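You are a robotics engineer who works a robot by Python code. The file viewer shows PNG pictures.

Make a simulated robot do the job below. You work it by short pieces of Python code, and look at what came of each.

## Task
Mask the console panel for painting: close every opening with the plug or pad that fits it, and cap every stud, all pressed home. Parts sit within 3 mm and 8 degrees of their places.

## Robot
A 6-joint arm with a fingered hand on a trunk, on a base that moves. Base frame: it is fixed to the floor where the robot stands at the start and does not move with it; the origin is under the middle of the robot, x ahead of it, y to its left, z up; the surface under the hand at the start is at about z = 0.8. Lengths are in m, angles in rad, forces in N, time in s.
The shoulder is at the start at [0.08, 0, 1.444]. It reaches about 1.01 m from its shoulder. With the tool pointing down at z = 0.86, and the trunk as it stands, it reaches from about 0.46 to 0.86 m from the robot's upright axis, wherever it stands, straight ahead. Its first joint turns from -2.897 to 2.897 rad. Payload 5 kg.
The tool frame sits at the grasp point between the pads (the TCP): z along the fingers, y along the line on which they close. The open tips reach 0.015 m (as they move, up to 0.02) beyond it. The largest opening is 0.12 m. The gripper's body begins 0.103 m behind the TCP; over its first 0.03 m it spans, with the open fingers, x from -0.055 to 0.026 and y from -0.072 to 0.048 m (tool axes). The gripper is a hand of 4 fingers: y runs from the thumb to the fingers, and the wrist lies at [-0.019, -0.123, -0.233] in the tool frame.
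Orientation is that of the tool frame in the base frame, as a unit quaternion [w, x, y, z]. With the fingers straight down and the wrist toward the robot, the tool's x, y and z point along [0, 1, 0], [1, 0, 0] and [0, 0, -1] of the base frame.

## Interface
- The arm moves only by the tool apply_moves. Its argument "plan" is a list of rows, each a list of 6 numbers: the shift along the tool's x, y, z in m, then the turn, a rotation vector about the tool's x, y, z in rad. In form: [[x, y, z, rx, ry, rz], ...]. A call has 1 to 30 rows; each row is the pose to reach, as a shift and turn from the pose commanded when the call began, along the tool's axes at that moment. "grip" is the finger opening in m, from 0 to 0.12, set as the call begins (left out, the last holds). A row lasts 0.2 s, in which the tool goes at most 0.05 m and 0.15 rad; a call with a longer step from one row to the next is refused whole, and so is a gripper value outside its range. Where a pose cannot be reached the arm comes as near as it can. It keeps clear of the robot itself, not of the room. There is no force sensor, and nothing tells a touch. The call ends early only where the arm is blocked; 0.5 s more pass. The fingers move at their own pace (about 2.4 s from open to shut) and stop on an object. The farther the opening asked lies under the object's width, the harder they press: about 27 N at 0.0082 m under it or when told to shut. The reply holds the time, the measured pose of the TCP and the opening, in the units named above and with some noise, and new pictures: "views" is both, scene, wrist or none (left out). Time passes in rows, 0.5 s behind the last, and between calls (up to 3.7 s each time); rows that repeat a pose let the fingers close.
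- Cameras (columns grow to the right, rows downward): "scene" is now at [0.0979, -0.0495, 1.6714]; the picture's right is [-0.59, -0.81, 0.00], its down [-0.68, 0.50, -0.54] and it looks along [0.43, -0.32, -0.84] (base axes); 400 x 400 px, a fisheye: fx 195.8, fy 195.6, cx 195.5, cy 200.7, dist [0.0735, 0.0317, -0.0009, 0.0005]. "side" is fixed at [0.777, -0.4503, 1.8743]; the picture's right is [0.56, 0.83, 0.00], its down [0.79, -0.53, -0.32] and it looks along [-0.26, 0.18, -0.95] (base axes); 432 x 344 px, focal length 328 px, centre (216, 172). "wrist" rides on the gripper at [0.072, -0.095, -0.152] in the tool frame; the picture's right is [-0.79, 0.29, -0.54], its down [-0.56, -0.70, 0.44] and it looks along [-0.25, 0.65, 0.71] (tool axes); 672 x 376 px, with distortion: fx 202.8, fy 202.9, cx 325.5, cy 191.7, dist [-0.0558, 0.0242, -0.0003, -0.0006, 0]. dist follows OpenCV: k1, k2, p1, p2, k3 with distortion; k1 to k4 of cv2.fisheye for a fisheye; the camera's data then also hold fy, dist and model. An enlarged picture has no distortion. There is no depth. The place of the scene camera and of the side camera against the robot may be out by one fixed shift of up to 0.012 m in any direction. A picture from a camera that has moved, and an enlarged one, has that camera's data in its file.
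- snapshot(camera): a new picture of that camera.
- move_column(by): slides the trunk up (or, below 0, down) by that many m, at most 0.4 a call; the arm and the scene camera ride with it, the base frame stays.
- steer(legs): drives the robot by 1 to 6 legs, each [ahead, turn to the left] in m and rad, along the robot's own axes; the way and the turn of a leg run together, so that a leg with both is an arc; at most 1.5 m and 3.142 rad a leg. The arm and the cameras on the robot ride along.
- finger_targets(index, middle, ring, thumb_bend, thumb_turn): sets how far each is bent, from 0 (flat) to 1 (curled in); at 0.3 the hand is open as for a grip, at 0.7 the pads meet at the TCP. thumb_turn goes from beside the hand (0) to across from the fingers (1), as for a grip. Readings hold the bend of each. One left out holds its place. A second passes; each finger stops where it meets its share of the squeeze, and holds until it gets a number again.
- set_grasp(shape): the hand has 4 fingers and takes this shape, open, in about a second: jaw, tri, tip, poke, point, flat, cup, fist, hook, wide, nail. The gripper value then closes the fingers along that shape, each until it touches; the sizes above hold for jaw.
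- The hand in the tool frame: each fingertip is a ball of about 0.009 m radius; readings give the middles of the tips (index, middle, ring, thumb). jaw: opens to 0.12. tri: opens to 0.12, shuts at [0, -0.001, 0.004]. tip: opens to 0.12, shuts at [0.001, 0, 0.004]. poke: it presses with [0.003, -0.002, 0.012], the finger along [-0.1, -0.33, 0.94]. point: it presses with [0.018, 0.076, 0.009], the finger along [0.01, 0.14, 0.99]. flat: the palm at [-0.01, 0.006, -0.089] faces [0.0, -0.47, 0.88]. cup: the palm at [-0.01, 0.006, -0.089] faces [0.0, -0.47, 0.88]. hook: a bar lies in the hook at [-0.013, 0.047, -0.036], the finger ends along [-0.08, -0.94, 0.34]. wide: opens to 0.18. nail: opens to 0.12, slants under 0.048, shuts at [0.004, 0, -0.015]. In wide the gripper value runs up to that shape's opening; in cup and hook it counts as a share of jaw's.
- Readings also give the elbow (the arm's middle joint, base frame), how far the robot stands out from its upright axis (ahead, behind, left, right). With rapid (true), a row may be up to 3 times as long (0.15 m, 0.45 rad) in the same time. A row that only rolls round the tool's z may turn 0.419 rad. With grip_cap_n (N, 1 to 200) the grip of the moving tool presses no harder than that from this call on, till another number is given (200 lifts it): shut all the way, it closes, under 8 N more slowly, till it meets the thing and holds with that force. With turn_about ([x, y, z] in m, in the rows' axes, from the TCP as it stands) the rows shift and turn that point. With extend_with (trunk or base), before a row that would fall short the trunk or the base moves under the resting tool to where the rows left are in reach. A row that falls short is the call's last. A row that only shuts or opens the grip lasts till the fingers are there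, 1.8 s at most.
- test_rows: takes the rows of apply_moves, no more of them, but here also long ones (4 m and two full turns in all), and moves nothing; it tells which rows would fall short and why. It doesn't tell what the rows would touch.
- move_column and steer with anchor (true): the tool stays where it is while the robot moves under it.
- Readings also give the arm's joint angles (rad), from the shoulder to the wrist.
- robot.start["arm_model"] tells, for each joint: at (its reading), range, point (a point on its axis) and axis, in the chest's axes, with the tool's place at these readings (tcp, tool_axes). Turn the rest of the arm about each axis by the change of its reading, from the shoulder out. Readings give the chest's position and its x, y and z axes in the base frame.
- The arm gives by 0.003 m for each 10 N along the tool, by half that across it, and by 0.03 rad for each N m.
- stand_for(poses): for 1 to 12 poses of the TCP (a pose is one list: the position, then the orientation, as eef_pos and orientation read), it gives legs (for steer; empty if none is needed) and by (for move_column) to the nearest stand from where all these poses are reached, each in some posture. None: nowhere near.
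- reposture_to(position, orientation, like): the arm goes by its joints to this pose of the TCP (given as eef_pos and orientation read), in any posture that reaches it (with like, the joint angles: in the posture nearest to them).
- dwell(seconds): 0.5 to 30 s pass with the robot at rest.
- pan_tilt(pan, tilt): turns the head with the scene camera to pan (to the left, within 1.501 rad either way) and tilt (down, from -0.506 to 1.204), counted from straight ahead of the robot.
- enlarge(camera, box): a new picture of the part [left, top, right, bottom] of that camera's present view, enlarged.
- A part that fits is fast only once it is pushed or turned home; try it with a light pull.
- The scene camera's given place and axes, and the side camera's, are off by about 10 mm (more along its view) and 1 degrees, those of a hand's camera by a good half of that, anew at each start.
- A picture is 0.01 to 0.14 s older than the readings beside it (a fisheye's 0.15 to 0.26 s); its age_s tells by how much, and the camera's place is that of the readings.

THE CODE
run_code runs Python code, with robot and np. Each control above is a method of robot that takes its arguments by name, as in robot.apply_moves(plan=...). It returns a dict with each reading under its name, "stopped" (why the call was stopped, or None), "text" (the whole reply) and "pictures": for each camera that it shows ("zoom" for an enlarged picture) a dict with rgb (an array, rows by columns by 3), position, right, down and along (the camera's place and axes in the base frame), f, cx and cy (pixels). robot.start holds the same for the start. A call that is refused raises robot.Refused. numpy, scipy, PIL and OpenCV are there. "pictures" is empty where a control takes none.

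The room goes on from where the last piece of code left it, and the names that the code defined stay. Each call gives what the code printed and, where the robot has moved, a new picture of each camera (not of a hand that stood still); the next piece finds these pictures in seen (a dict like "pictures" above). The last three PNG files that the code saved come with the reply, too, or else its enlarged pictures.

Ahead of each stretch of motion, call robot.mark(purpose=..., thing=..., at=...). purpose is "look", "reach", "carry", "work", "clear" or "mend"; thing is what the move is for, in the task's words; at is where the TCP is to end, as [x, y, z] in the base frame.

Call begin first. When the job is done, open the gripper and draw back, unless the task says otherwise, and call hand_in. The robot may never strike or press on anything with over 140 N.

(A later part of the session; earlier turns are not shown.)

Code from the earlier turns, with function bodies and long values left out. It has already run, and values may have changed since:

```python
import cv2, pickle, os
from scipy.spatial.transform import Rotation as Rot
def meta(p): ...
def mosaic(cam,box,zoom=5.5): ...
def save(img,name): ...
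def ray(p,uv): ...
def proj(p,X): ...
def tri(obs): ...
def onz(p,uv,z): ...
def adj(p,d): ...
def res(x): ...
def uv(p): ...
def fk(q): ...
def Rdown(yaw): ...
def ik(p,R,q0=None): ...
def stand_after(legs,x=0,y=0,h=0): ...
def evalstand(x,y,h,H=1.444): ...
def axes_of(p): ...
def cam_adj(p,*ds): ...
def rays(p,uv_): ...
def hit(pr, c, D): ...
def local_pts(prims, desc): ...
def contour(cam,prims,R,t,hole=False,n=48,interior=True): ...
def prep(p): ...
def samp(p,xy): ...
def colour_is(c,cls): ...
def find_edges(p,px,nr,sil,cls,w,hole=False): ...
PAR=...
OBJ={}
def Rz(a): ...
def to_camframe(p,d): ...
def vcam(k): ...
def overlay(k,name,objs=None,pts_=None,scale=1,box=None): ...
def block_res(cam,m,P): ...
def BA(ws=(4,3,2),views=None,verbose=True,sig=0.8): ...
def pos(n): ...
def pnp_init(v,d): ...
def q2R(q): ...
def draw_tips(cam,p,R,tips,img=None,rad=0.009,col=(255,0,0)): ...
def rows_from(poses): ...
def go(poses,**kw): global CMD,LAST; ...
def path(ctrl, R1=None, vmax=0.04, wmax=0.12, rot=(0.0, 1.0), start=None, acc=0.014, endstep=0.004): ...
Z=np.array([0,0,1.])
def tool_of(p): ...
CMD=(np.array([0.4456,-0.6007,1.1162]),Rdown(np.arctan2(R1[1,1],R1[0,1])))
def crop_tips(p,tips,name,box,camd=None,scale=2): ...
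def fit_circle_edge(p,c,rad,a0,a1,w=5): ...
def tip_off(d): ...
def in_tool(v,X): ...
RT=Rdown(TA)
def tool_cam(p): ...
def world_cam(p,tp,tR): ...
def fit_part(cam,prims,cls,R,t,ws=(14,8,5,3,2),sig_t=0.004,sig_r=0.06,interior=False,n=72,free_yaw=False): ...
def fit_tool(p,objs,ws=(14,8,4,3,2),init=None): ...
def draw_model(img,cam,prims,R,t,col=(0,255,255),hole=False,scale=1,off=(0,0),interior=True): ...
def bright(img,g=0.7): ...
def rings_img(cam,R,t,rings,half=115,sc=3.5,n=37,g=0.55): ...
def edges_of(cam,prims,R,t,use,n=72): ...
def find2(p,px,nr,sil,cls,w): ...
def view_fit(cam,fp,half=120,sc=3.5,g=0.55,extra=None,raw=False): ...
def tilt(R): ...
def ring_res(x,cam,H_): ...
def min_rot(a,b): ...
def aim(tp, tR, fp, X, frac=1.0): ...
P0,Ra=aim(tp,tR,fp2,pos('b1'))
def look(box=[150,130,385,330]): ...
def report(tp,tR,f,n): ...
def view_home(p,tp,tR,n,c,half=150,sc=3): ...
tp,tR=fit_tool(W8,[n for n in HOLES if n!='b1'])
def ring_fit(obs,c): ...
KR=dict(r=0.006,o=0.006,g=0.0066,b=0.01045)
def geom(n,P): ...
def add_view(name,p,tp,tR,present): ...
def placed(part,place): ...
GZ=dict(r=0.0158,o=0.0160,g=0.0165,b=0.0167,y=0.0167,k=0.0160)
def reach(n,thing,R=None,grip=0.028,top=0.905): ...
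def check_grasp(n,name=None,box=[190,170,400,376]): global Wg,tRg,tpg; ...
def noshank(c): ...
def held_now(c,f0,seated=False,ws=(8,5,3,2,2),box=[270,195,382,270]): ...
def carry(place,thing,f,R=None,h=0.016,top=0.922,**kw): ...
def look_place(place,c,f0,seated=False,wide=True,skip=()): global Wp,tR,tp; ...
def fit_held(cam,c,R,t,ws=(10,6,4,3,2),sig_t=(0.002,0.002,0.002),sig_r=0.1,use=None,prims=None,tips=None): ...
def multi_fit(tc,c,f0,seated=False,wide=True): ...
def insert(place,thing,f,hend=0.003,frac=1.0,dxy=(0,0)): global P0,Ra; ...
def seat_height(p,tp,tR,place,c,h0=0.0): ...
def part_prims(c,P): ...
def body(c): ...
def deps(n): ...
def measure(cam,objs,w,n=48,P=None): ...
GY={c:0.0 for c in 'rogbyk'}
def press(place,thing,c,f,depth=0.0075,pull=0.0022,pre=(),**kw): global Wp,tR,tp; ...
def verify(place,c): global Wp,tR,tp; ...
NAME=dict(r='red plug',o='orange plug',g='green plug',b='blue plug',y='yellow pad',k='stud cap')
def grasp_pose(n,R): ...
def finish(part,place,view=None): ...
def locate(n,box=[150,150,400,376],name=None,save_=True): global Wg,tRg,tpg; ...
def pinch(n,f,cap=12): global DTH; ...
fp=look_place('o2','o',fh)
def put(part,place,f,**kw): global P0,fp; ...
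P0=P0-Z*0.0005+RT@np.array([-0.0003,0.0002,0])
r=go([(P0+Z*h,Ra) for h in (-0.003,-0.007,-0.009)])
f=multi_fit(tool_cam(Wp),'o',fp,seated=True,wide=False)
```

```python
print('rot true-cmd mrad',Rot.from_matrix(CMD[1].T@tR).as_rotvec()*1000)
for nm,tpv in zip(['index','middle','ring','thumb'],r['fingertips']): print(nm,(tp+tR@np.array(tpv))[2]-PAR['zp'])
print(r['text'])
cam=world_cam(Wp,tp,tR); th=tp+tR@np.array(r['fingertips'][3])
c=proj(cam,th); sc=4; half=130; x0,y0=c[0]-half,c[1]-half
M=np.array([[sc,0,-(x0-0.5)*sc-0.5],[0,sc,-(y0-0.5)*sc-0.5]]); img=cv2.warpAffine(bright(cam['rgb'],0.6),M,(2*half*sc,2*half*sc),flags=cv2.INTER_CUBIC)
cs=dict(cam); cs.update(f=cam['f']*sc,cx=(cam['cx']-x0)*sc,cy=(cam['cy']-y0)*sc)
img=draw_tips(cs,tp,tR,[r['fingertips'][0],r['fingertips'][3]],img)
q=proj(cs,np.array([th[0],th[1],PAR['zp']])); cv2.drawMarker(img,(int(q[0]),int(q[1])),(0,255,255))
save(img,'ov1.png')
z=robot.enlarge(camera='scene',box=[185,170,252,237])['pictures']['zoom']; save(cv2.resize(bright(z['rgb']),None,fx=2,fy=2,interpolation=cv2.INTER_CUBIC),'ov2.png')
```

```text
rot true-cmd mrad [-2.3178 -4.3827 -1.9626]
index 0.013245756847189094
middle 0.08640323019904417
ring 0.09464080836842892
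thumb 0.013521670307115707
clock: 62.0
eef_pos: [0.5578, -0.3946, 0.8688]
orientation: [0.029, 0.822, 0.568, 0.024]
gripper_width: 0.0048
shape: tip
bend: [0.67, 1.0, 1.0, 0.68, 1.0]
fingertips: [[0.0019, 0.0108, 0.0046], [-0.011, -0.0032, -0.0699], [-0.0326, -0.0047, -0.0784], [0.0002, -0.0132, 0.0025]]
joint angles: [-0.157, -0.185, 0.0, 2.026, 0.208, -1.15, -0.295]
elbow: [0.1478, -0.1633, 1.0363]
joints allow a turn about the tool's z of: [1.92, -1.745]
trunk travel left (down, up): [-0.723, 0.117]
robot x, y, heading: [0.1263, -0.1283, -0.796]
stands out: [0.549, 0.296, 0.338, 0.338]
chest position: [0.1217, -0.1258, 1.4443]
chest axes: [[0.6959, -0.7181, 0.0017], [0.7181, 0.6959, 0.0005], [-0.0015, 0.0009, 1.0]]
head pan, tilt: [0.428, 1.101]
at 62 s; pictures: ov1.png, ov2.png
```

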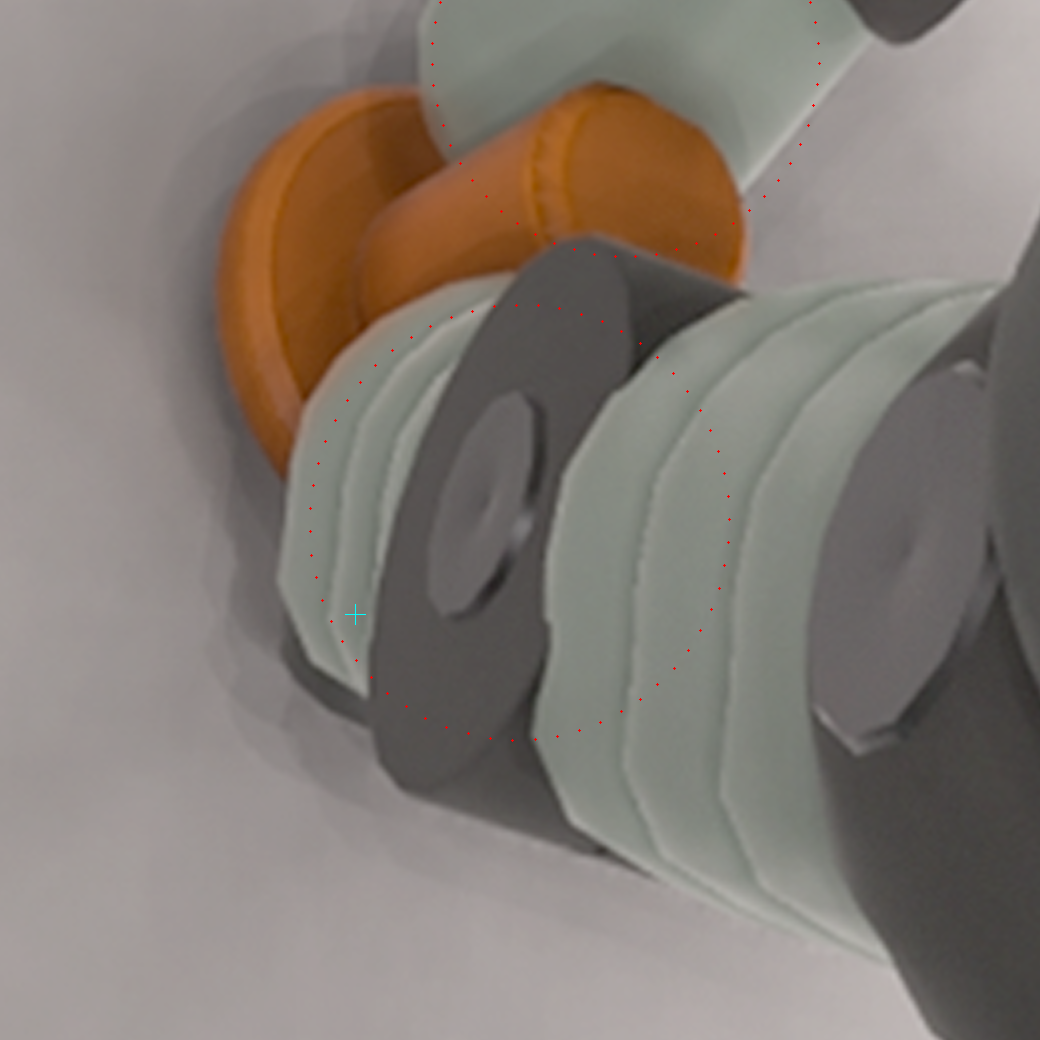

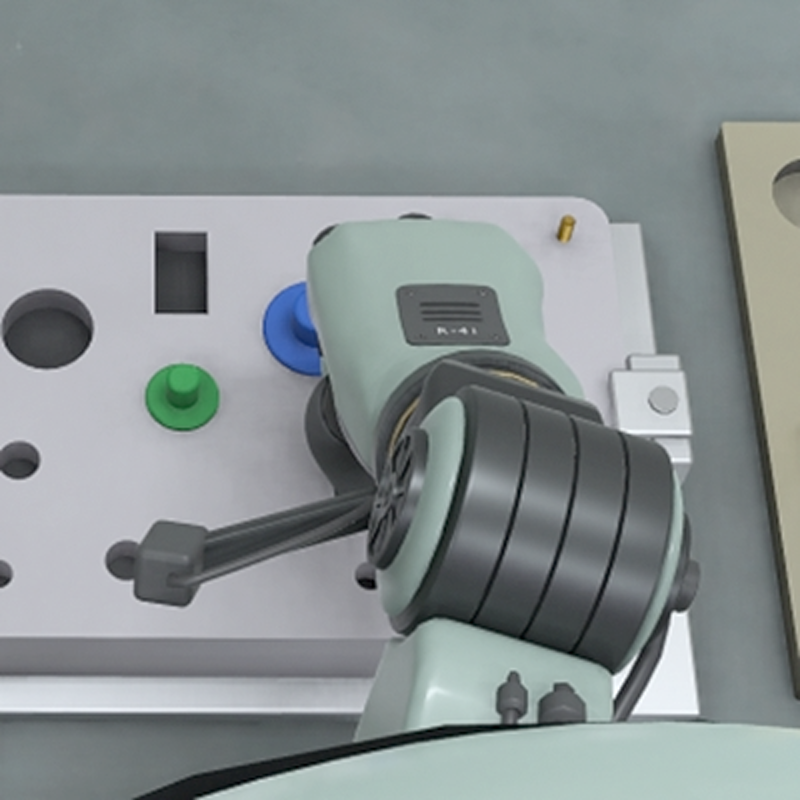

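```python
robot.mark(purpose='mend',thing='orange plug',at=list(map(float,P0)))
r=go([(P0+Z*h,Ra) for h in (-0.003,0.0012)])
r=go([(P0+Z*h,Ra) for h in (0.0012,0.0015,0.004)],grip=0.019); print(r['fingertips'])
r=go([CMD],grip=0.0); print(r['fingertips']); fs=verify('o2','o')
```

```text
t 62.7 rows 2 err(tool) mm [ 1.   1.3 -1. ] mrad [ 1.3 -1.5  1.2] w 0.0052 
t 64.4 rows 3 err(tool) mm [-1.   0.5  0.6] mrad [ 2.  -5.8 -0.6] w 0.0195 
[[0.0023, 0.0187, 0.0051], [-0.0115, -0.0038, -0.0562], [-0.0331, -0.0077, -0.0668], [-0.0005, -0.0201, 0.0032]]
t 65.9 rows 1 err(tool) mm [-0.4  0.5 -0.5] mrad [-0.8 -5.4  1.1] w 0.0074 
[[0.0035, 0.0106, 0.0048], [-0.0112, -0.0053, -0.0629], [-0.0328, -0.0076, -0.072], [-0.0001, -0.0138, 0.0036]]
  tool fit: objs ['P_b1', 'P_g2', 'b2', 'o1', 'o3', 'o4', 'p2', 'r1', 'r2', 'r3', 's1'] med 0.23 shift [ 0.5  1.2 -0.6  3.3  0.7  0.9] sd [0.04 0.04 0.09]
  true-cmd [-0.14  0.62 -0.2 ]
  SEAT o2 height 1.33 mm score 62 med 0.57
  seated in tool [ 1.98 -0.98 18.69]
at 66 s; pictures: scene, wrist, side, ov1.png
```

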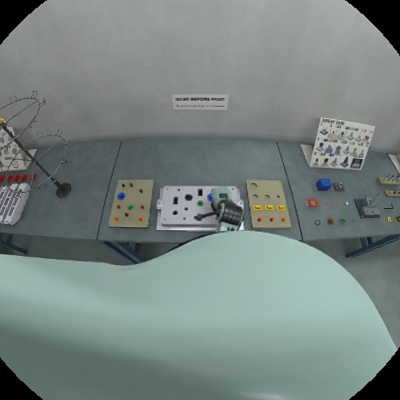

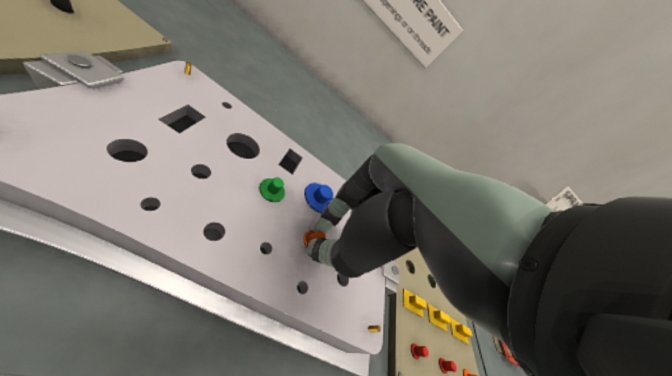

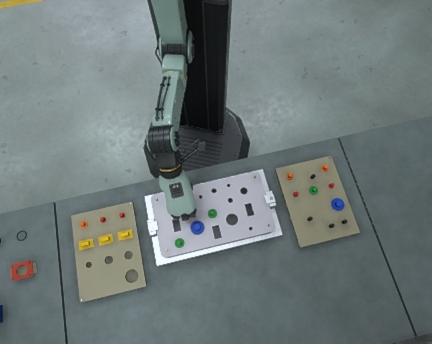

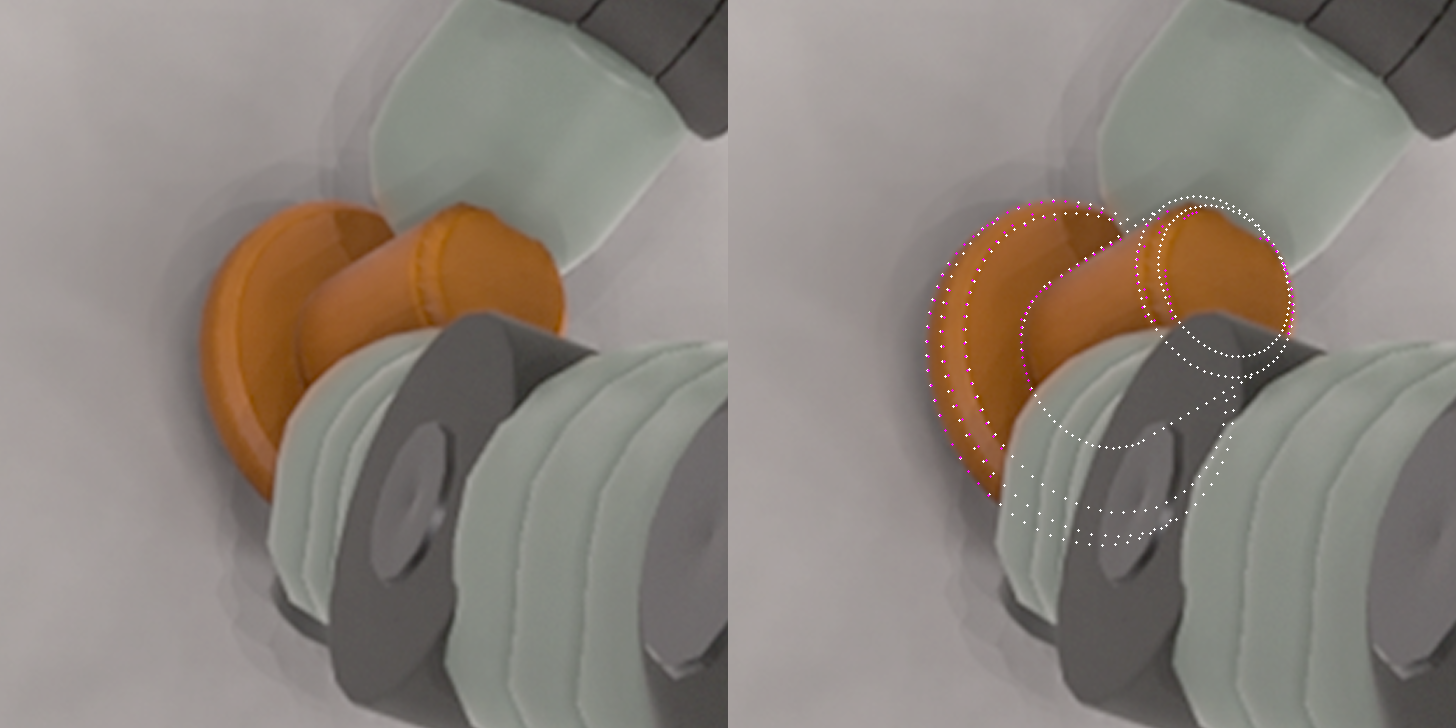

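```python
P0=P0+Z*0.0026
robot.mark(purpose='work',thing='orange plug',at=list(map(float,P0)))
r=go([(P0+Z*h,Ra) for h in (-0.002,-0.006,-0.008)]); print(r['fingertips']); fs=verify('o2','o')
print('rot true-cmd mrad',Rot.from_matrix(CMD[1].T@tR).as_rotvec()*1000)
f=multi_fit(tool_cam(Wp),'o',dict(R=tR.T@fs['R'],t=tR.T@(fs['t']-tp)),seated=True,wide=False); report(tp,tR,f,'o2')
```

```text
t 66.8 rows 3 err(tool) mm [ 1.2  1.1 -7.3] mrad [-6.3 -4.3 -0.6] w 0.0088 
[[0.0035, 0.0106, 0.0048], [-0.0111, -0.003, -0.069], [-0.0332, -0.0064, -0.0771], [-0.0001, -0.0138, 0.0036]]
  tool fit: objs ['P_b1', 'P_g2', 'b2', 'o1', 'o3', 'o4', 'p2', 'r1', 'r2', 'r3', 's1'] med 0.23 shift [ 0.6 -0.1  0.   1.3 -0.3  0.6] sd [0.04 0.04 0.09]
  true-cmd [ 0.15  1.01 -6.92]
  SEAT o2 height -0.07 mm score 84 med 0.45
  seated in tool [ 1.85 -1.31 17.38]
rot true-cmd mrad [-6.2599 -4.8347 -1.4606]
  in hand [ 1.9 -1.4 17.3] [0.1 4.8] score 87 med 0.32 | to place x,y (left,ahead) 0.03 -0.09 height 0.03 tilt [-0.2  0.3] sd [0.19 0.31 0.54]
at 67 s; pictures: scene, wrist, side, ov1.png
```

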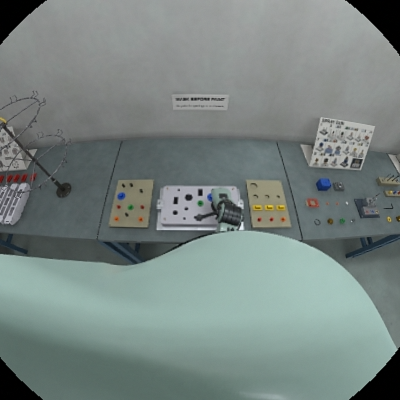

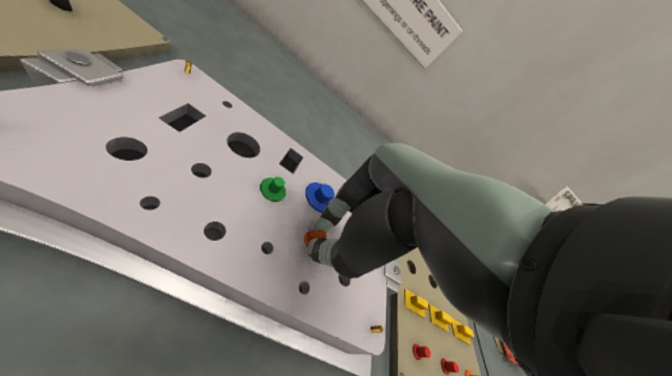

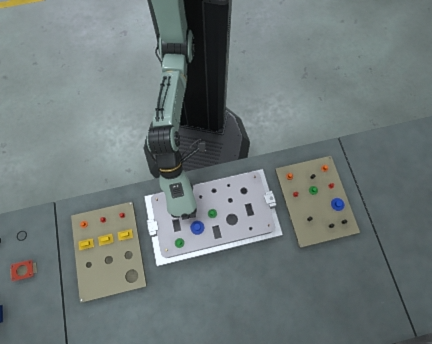

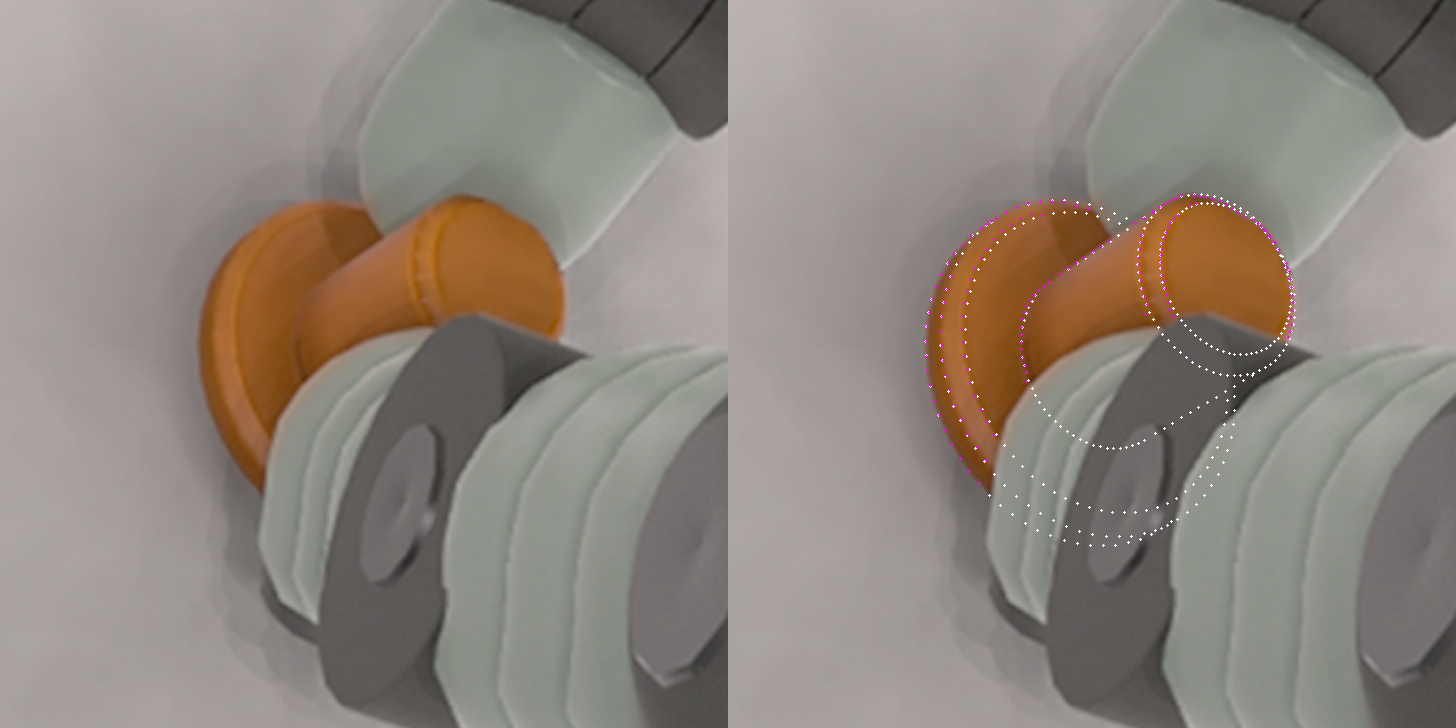

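```python
r=go([(P0+Z*h,Ra) for h in (-0.003,0.0015)]); fs=verify('o2','o')
assert abs(fs['t'][2]-PAR['zp'])<0.0005
finish('oB1','o2','W14')
GZ.update(g=0.0183,o=0.0183,r=0.0183,b=0.0183,y=0.0183); GX=0.001
r=reach('oB2','orange plug',grip=0.026); fg=locate('oB2'); fh=pinch('oB2',fg)
```

```text
t 67.5 rows 2 err(tool) mm [0.  1.2 1.9] mrad [ 0.9 -4.2 -0.5] w 0.0087 
  tool fit: objs ['P_b1', 'P_g2', 'b2', 'o1', 'o3', 'o4', 'p2', 'r1', 'r2', 'r3', 's1'] med 0.23 shift [ 0.1 -0.4 -0.2  1.9  0.6  1.4] sd [0.04 0.04 0.08]
  true-cmd [0.24 0.71 1.03]
  SEAT o2 height -0.12 mm score 79 med 0.39
  seated in tool [ 1.74 -0.98 19.  ]
t 69.0 rows 1 err(tool) mm [-0.2 -1.1  0.6] mrad [ 0.9 -4.2 -0.5] w 0.0251 
t 72.5 rows 15 err(tool) mm [ 0.1 -0.5  1. ] mrad [-2.8  0.5  2.4] w 0.0243 
[[0.0005, 0.022, 0.0054], [-0.0122, -0.0039, -0.0561], [-0.033, -0.0078, -0.0662], [-0.0004, -0.0236, 0.0037]]
  tool fit: objs ['oB2', 'rB1', 'rB2', 'y2'] med 0.24 shift [ 0.2 -0.7 -0.   0.6 -0.4 -1.5] sd [0.1  0.07 0.17]
  true-cmd [-1.38 -0.44  1.05] by map [ 2.1   0.73 17.25] part fit [ 2.02  0.78 17.28] [0.1 0.2] score 138 med 0.24
  grasp error [ 1.02  0.78 -1.02]
t 73.4 rows 2 err(tool) mm [-0.8  1.6 -0.6] mrad [-5.6  1.   2.4] w 0.0019 
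[[0.0018, 0.0135, 0.0061], [-0.0122, -0.0039, -0.0561], [-0.033, -0.0078, -0.0662], [-0.0005, -0.0148, 0.0042]]
  tool fit: objs ['rB1', 'rB2', 'y2', 'y3'] med 0.31 shift [-1.4 -0.2 -0.5 -1.3  0.1 -0.8] sd [0.12 0.08 0.23]
  true-cmd [-1.08 -0.39  0.15] by map [ 0.81  0.63 19.16] part fit [ 0.59  0.14 19.29] [-0.1  0.1] score 80 med 0.31
  tips r [13.4 15. ] z [13.2 15.1]
at 73 s; pictures: scene, wrist, side, ov1.png, ov0.png
```

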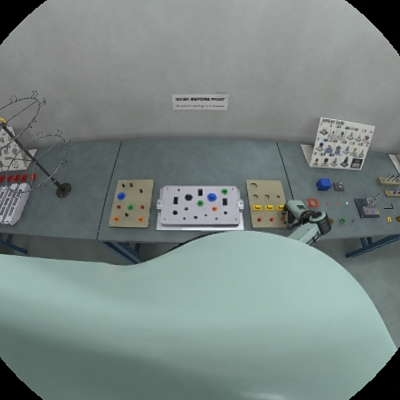

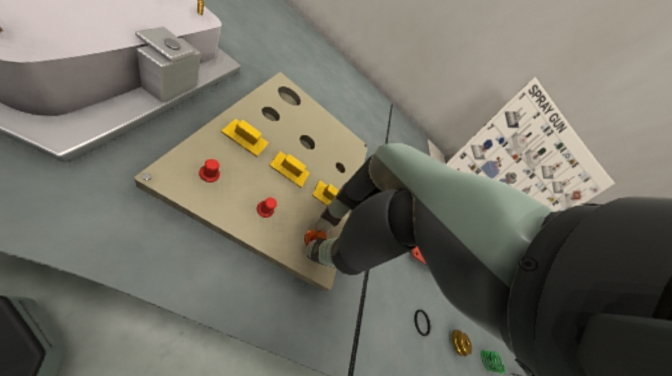

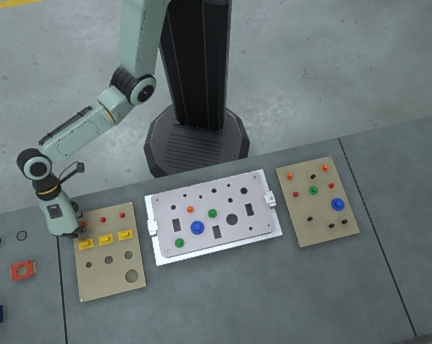

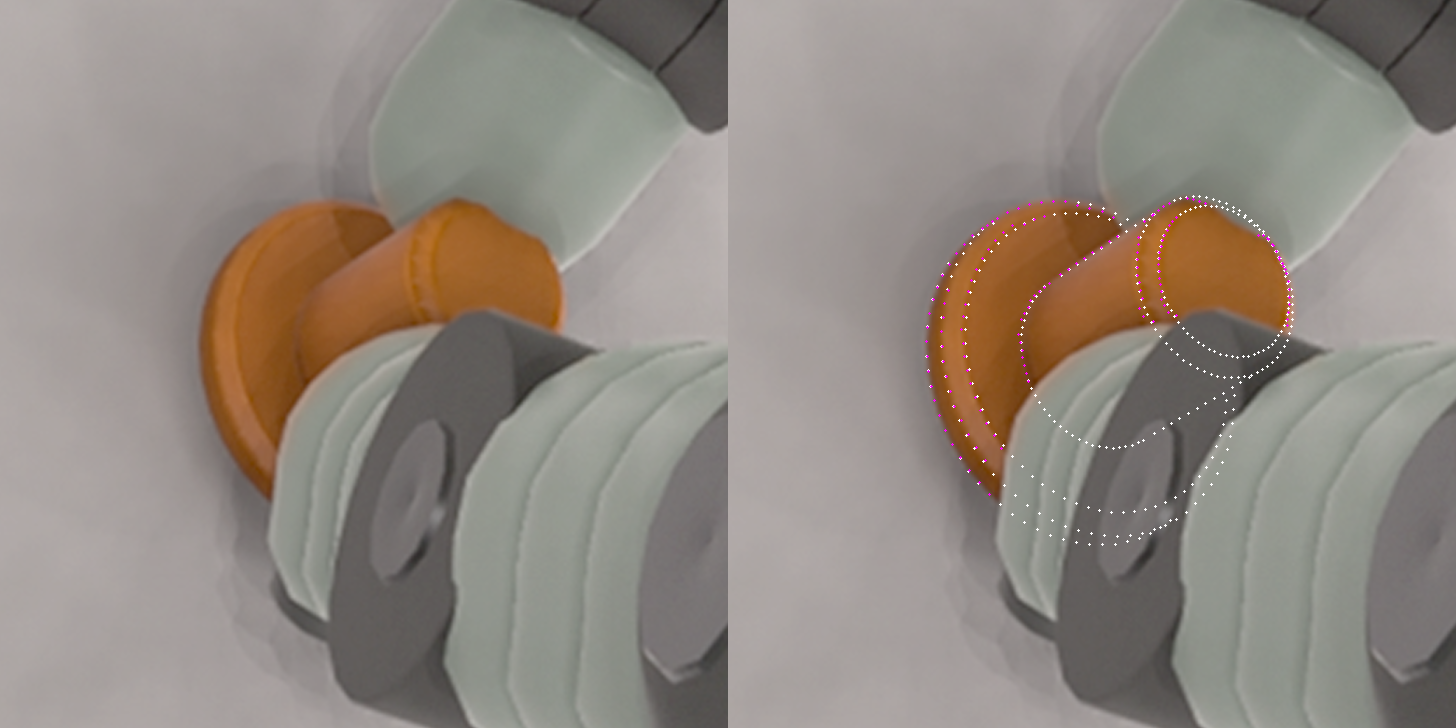

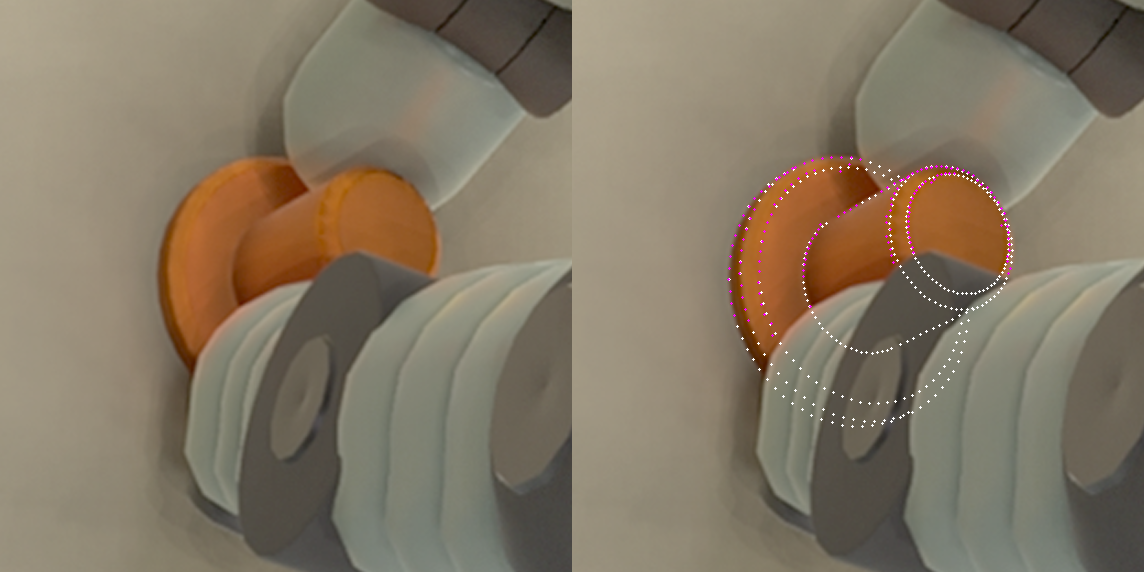

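```python
def carry2(place,f,R=None,tl=3.3,dt=(0.0003,-0.0006,-0.0006),**kw):
    global fp
    R=RT if R is None else R; c=f['c']
    D=Rot.from_rotvec([np.radians(tl),0,0]).as_matrix()
    f2=dict(f); f2['R']=D@f['R']; f2['t']=f['t']+np.array(dt)
    if tl: assert tilt(f2['R'])[1]>tilt(f['R'])[1]
    carry(place,NAME[c],f2,R=R@D.T,**kw); fp=look_place(place,c,f2); return fp
fp=carry2('o1',fh)
```

```text
t 76.6 rows 14 err(tool) mm [ 0.6 -0.2  1.3] mrad [ 5.5 -1.9  0.7] w 0.0062 
[[0.0034, 0.0108, 0.005], [-0.0123, -0.0031, -0.0694], [-0.0331, -0.0057, -0.0771], [0.0003, -0.0143, 0.0028]]
  tool fit: objs ['P_b1', 'P_g2', 'P_g3', 'P_o2', 'o3', 'o4', 'p1', 'p2', 'r1', 'r2', 's1'] med 0.24 shift [ 1.1  0.1  0.   2.9 -0.   0.2] sd [0.05 0.06 0.11]
  true-cmd [0.56 0.89 1.08]
  alts [([1.2, -0.8, 17.4], [0.7, 1.4], 65), ([1.3, -0.9, 17.2], [0.7, 1.4], 65), ([1.2, -0.7, 17.4], [0.7, 1.3], 65), ([1.3, -0.8, 17.2], [1.0, 1.0], 65)]
  in hand [ 1.2 -0.8 17.4] [0.7 1.4] score 65 med 0.50 | to place x,y (left,ahead) 1.17 0.07 height 16.21 tilt [ 0.9 -1.5] sd [0.23 0.37 0.62]
  tips r [11.5 15.3 13.9] z [12.7 86.5 14.2]
at 77 s; pictures: scene, wrist, side, ov1.png
```

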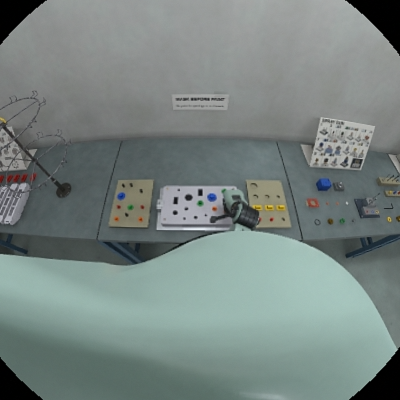

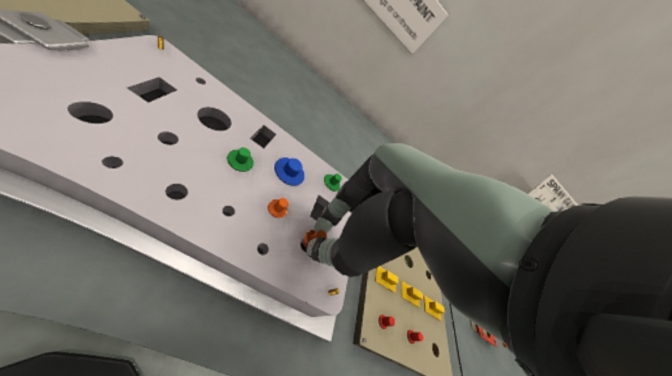

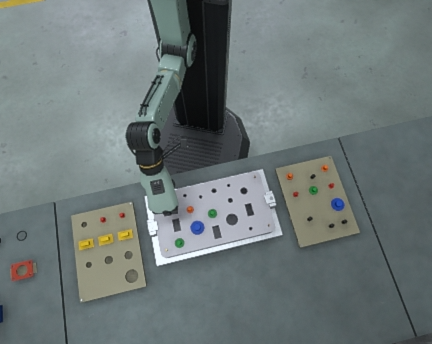

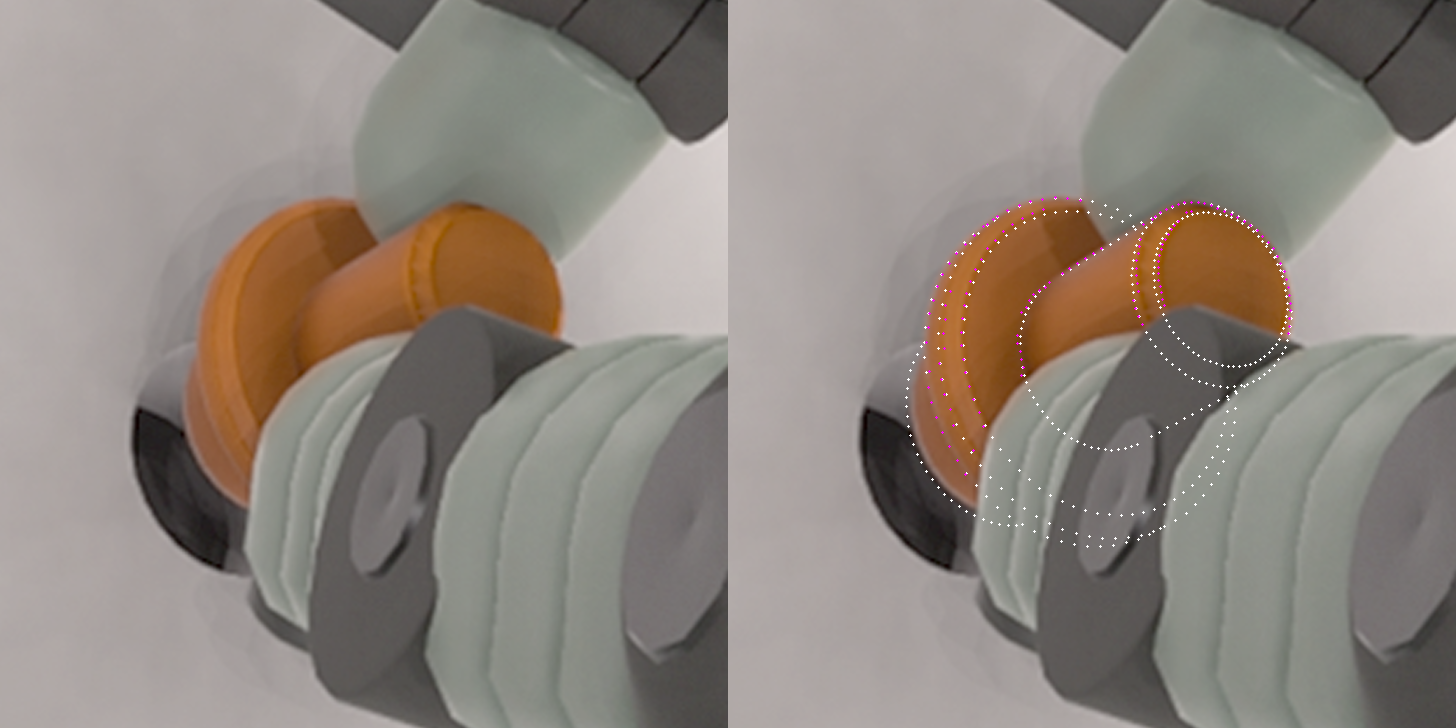

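```python
def put(part,place,f,**kw):
    global fp,P0
    c=f['c']; insert(place,NAME[c],f,hend=0.0035); fp=look_place(place,c,f,seated=True,wide=False)
    d=tR.T@(tp+tR@fp['t']-pos(place)); h=(tp+tR@fp['t']-pos(place))[2]
    os.replace('ov1.png','ov2.png')
    if h>0.0075 or h+1.5*d[1]>0.007 or np.hypot(d[0],d[1])>0.0015: print('NOT ENTERED?'); return None
    return press(place,NAME[c],c,fp,**kw)
fs=put('oB2','o1',fp)
```

```text
t 77.8 rows 4 err(tool) mm [-1.1  0.8 -2. ] mrad [-6.6 -0.6  1.9] w 0.0062 
[[0.0034, 0.0108, 0.005], [-0.0123, -0.0031, -0.0694], [-0.0331, -0.0057, -0.0771], [0.0003, -0.0143, 0.0028]]
  tool fit: objs ['P_b1', 'P_g2', 'P_g3', 'P_o2', 'o3', 'o4', 'p1', 'p2', 'r1', 'r2', 's1'] med 0.27 shift [-0.6  0.4 -0.   1.4 -0.  -0.2] sd [0.05 0.06 0.11]
  true-cmd [ 0.11  0.42 -1.99]
  in hand [ 1.6 -0.9 16.6] [-0.3  1.6] score 60 med 0.59 | to place x,y (left,ahead) -0.08 -0.45 height 7.35 tilt [-1.1 -0.4] sd [0.24 0.4  0.64]
  tips r [11.6 14.3 13.8] z [11.9 85.9 13.4]
NOT ENTERED?
at 78 s; pictures: scene, wrist, side, ov2.png
```

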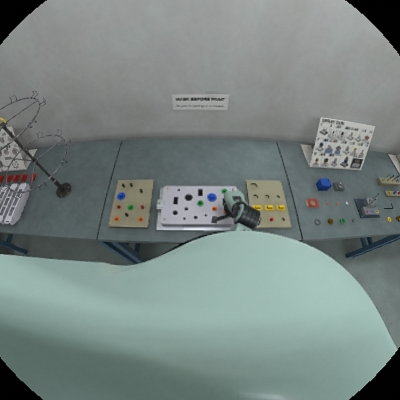

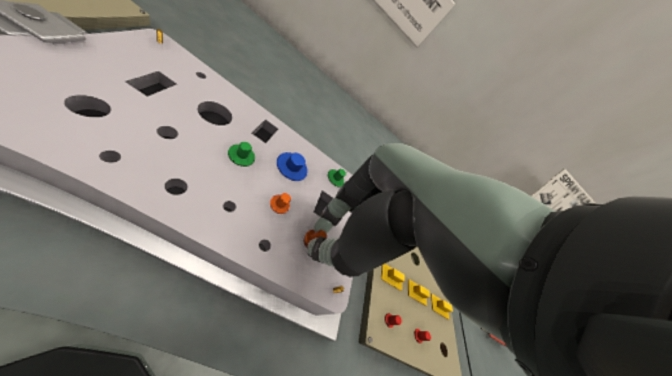

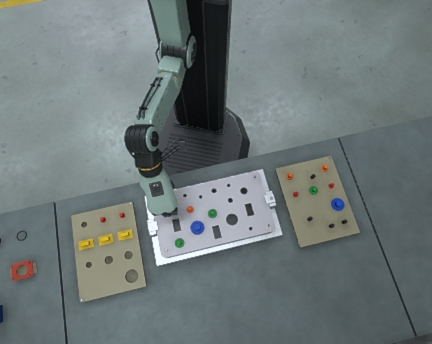

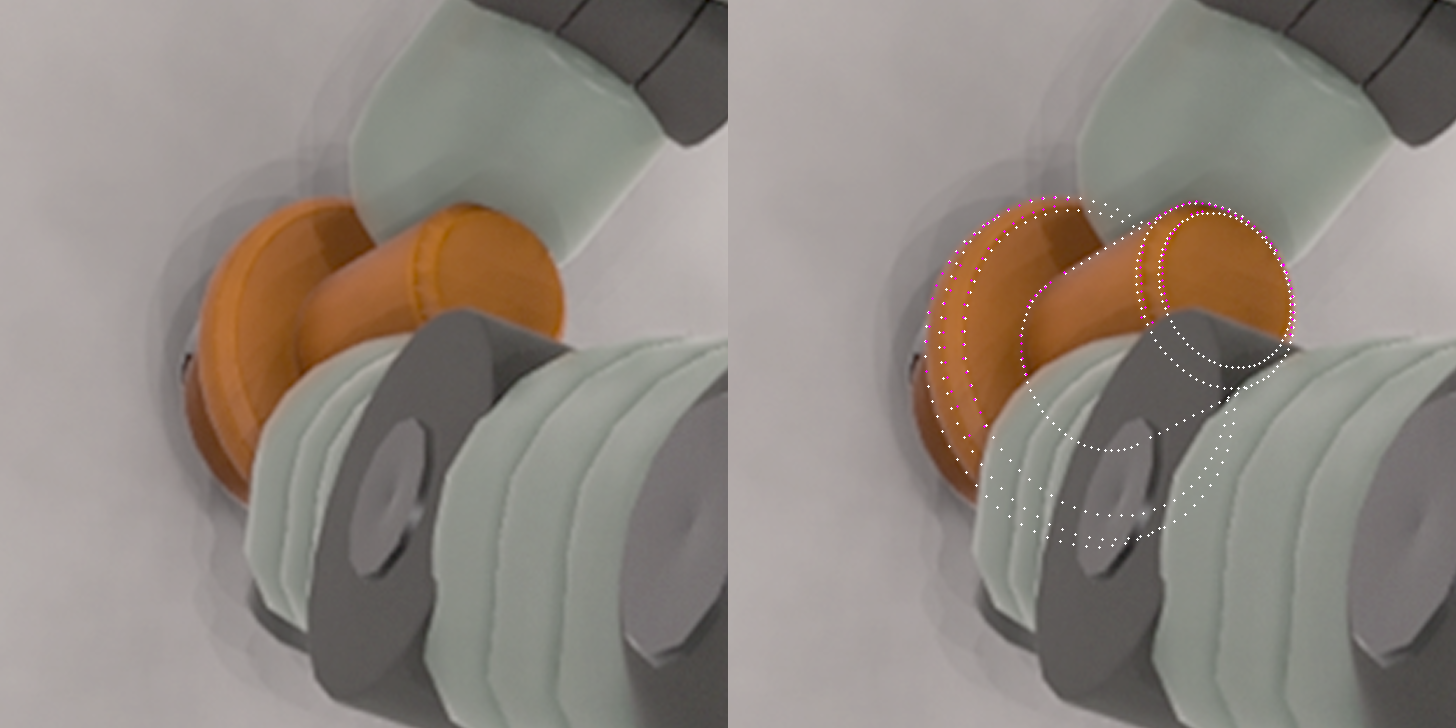

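```python
P0=P0+RT@np.array([0.0003,0.0005,0])-Z*0.0004
fs=press('o1','orange plug','o',fp,pre=(0.0025,),pull=0.002)
```

```text
t 79.5 rows 7 err(tool) mm [ 0.1 -0.   1.1] mrad [-2.1 -0.   1.9] w 0.0068 
[[0.0034, 0.0108, 0.005], [-0.0106, -0.0029, -0.0683], [-0.0334, -0.0051, -0.0777], [0.0006, -0.0144, 0.003]]
  tool fit: objs ['P_b1', 'P_g2', 'P_g3', 'P_o2', 'o3', 'o4', 'p1', 'p2', 'r1', 'r2', 's1'] med 0.28 shift [-0.2  1.6 -0.5  1.6  0.8  0.9] sd [0.05 0.05 0.11]
  true-cmd [0.06 0.02 2.06]
  SEAT o1 height -0.03 mm score 74 med 0.41
  seated in tool [ 1.38 -0.56 18.02]
at 79 s; pictures: scene, wrist, side, ov1.png
```

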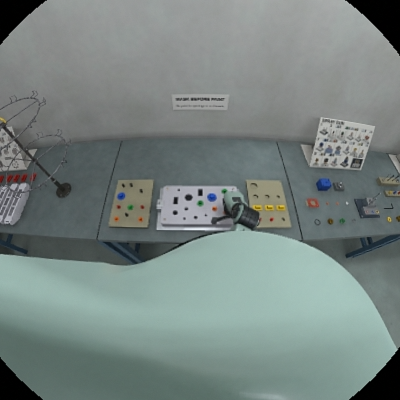

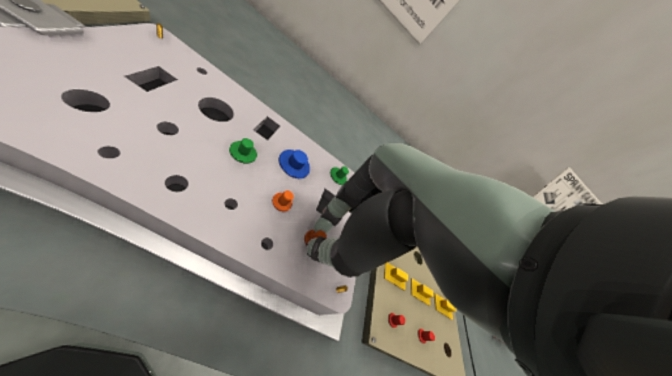

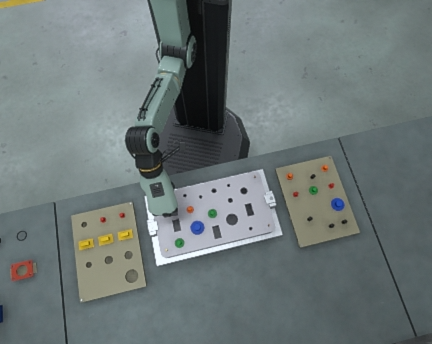

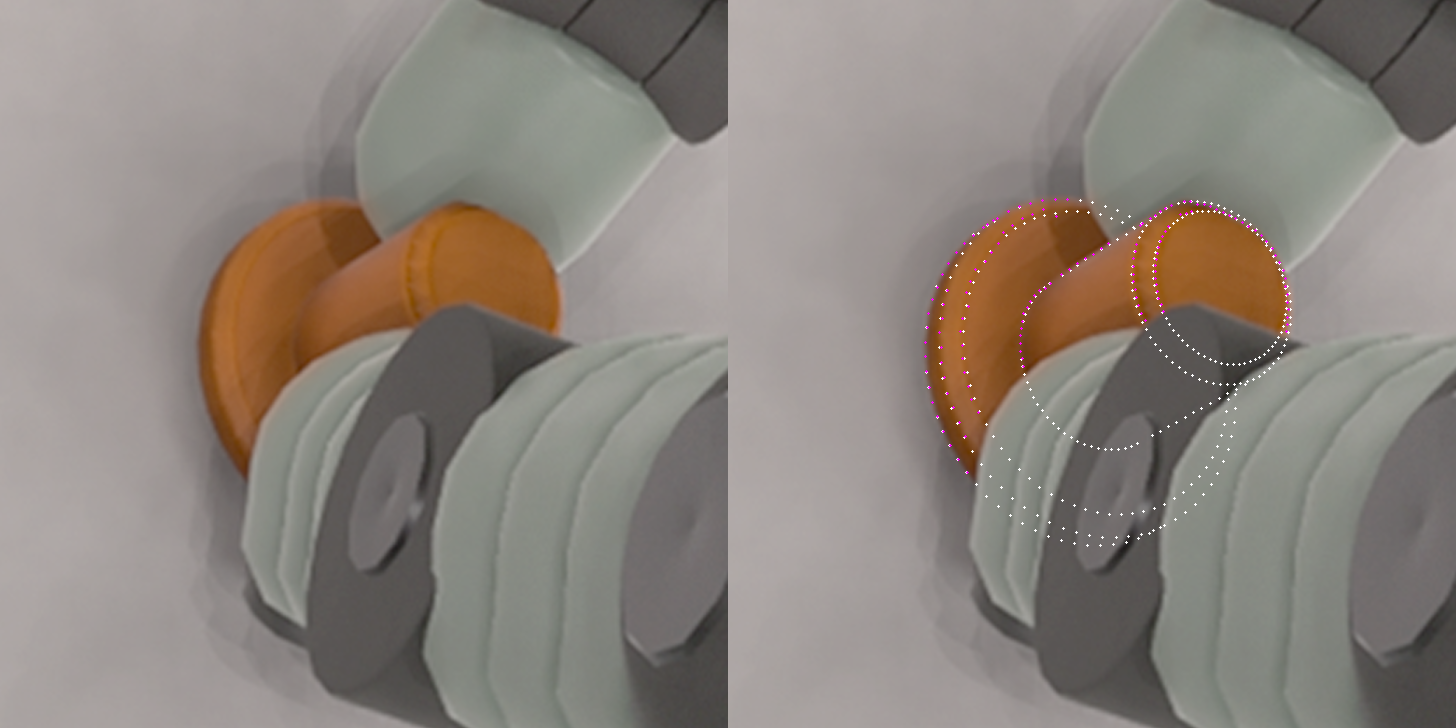

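```python
finish('oB2','o1','W15')
def pinch(n,f,cap=12):
    c=OBJ[n][1]; e=f['t']-np.array([GX,GY[c],GZ[c]])
    assert np.abs(e).max()<0.003 and f['score']>20, ('off',e)
    fix=np.where(np.abs(e)>[0.0007,0.0012,0.0006],e,0); print('  grasp error',np.round(e*1000,2))
    r=go([(CMD[0]+CMD[1]@fix,CMD[1])]*(2 if fix.any() else 1),grip=0.0,grip_cap_n=cap); print(r['fingertips'])
    f=locate(n); q=(np.array(r['fingertips'])[[0,3]]-f['t'])@f['R']; rr=np.abs(q[:,1]) if c=='y' else np.hypot(q[:,0],q[:,1])
    print('  tips r',np.round(rr*1000,1),'z',np.round(q[:,2]*1000,1)); 
    assert rr.max()<(KR.get(c,0.0065)+0.0115) and abs(f['t'][0]-GX)<0.002, 'grip?'
    return f
DTH=0.003; GZ.update(g=0.0185,o=0.0185,r=0.0185,b=0.0185,y=0.0185)
OFF=np.array([-0.0008,0.0,0.0005])
r=reach('rB2','red plug',grip=0.026); fg=locate('rB2'); fh=pinch('rB2',fg)
OFF=np.array([0.0003,0.0005,0.0005])
fp=carry2('r1',fh,tl=2.0,dt=(0.0005,-0.0006,-0.001))
```

```text
t 81.2 rows 1 err(tool) mm [0.2 0.5 0.1] mrad [-4.9  0.5  1.9] w 0.0263 
t 84.0 rows 12 err(tool) mm [0.7 0.9 0.3] mrad [-2.3  3.3 -3.7] w 0.0263 
[[0.0001, 0.0219, 0.0039], [-0.0115, -0.0036, -0.0554], [-0.0332, -0.0075, -0.0654], [0.0009, -0.0226, 0.0029]]
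  tool fit: objs ['rB1', 'rB2', 'y1'] med 0.24 shift [-0.4  0.7  0.6 -0.1 -0.1 -1. ] sd [0.15 0.12 0.27]
  true-cmd [ 0.43  0.37 -0.31] by map [-0.21 -0.39 19.31] part fit [-0.32 -0.25 19.5 ] [ 0.3 -0.1] score 102 med 0.43
  grasp error [-1.32 -0.25  1.  ]
t 84.9 rows 2 err(tool) mm [-0.2  0.7 -1.6] mrad [-2.3  3.3 -3.7] w 0.0068 
[[0.0016, 0.012, 0.0065], [-0.0115, -0.0036, -0.0554], [-0.0332, -0.0075, -0.0654], [0.0004, -0.017, 0.0037]]
  tool fit: objs ['rB1', 'y1', 'y2'] med 0.39 shift [-0.8  0.9  0.3 -1.4 -0.8 -1.1] sd [0.23 0.14 0.42]
  true-cmd [-0.37  0.23 -0.51] by map [ 1.9  -0.26 18.5 ] part fit [ 1.74 -0.98 18.79] [ 0.2 -0.2] score 78 med 0.44
  tips r [13. 16.] z [12.3 15.1]
t 88.1 rows 14 err(tool) mm [ 0.6  2.  -0.5] mrad [-0.  -2.3  5.1] w 0.006 
[[0.0031, 0.0102, 0.0045], [-0.0119, -0.0031, -0.0694], [-0.0333, -0.005, -0.0779], [0.0, -0.0154, 0.0035]]
  tool fit: objs ['P_b1', 'P_g2', 'P_o2', 'b2', 'g1', 'o3', 'o4', 'p2', 'r2', 'r3', 's1'] med 0.22 shift [-0.3  1.2 -0.6  3.3 -0.4  0.4] sd [0.06 0.08 0.1 ]
  true-cmd [ 0.11  0.86 -0.7 ]
  alts [([2.4, -1.7, 18.7], [-0.4, 2.3], 65), ([2.3, -1.6, 18.7], [0.1, 2.2], 64), ([2.3, -1.6, 18.8], [-0.0, 2.2], 64), ([2.4, -1.8, 18.6], [-0.1, 2.5], 64)]
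  in hand [ 2.4 -1.7 18.7] [-0.4  2.3] score 65 med 0.54 | to place x,y (left,ahead) -0.09 0.20 height 16.31 tilt [-0.3  0.4] sd [0.25 0.38 0.63]
  tips r [11.4 14.6 14.4] z [14.6 88.  14.6]
at 88 s; pictures: scene, wrist, side, ov0.png, ov1.png
```

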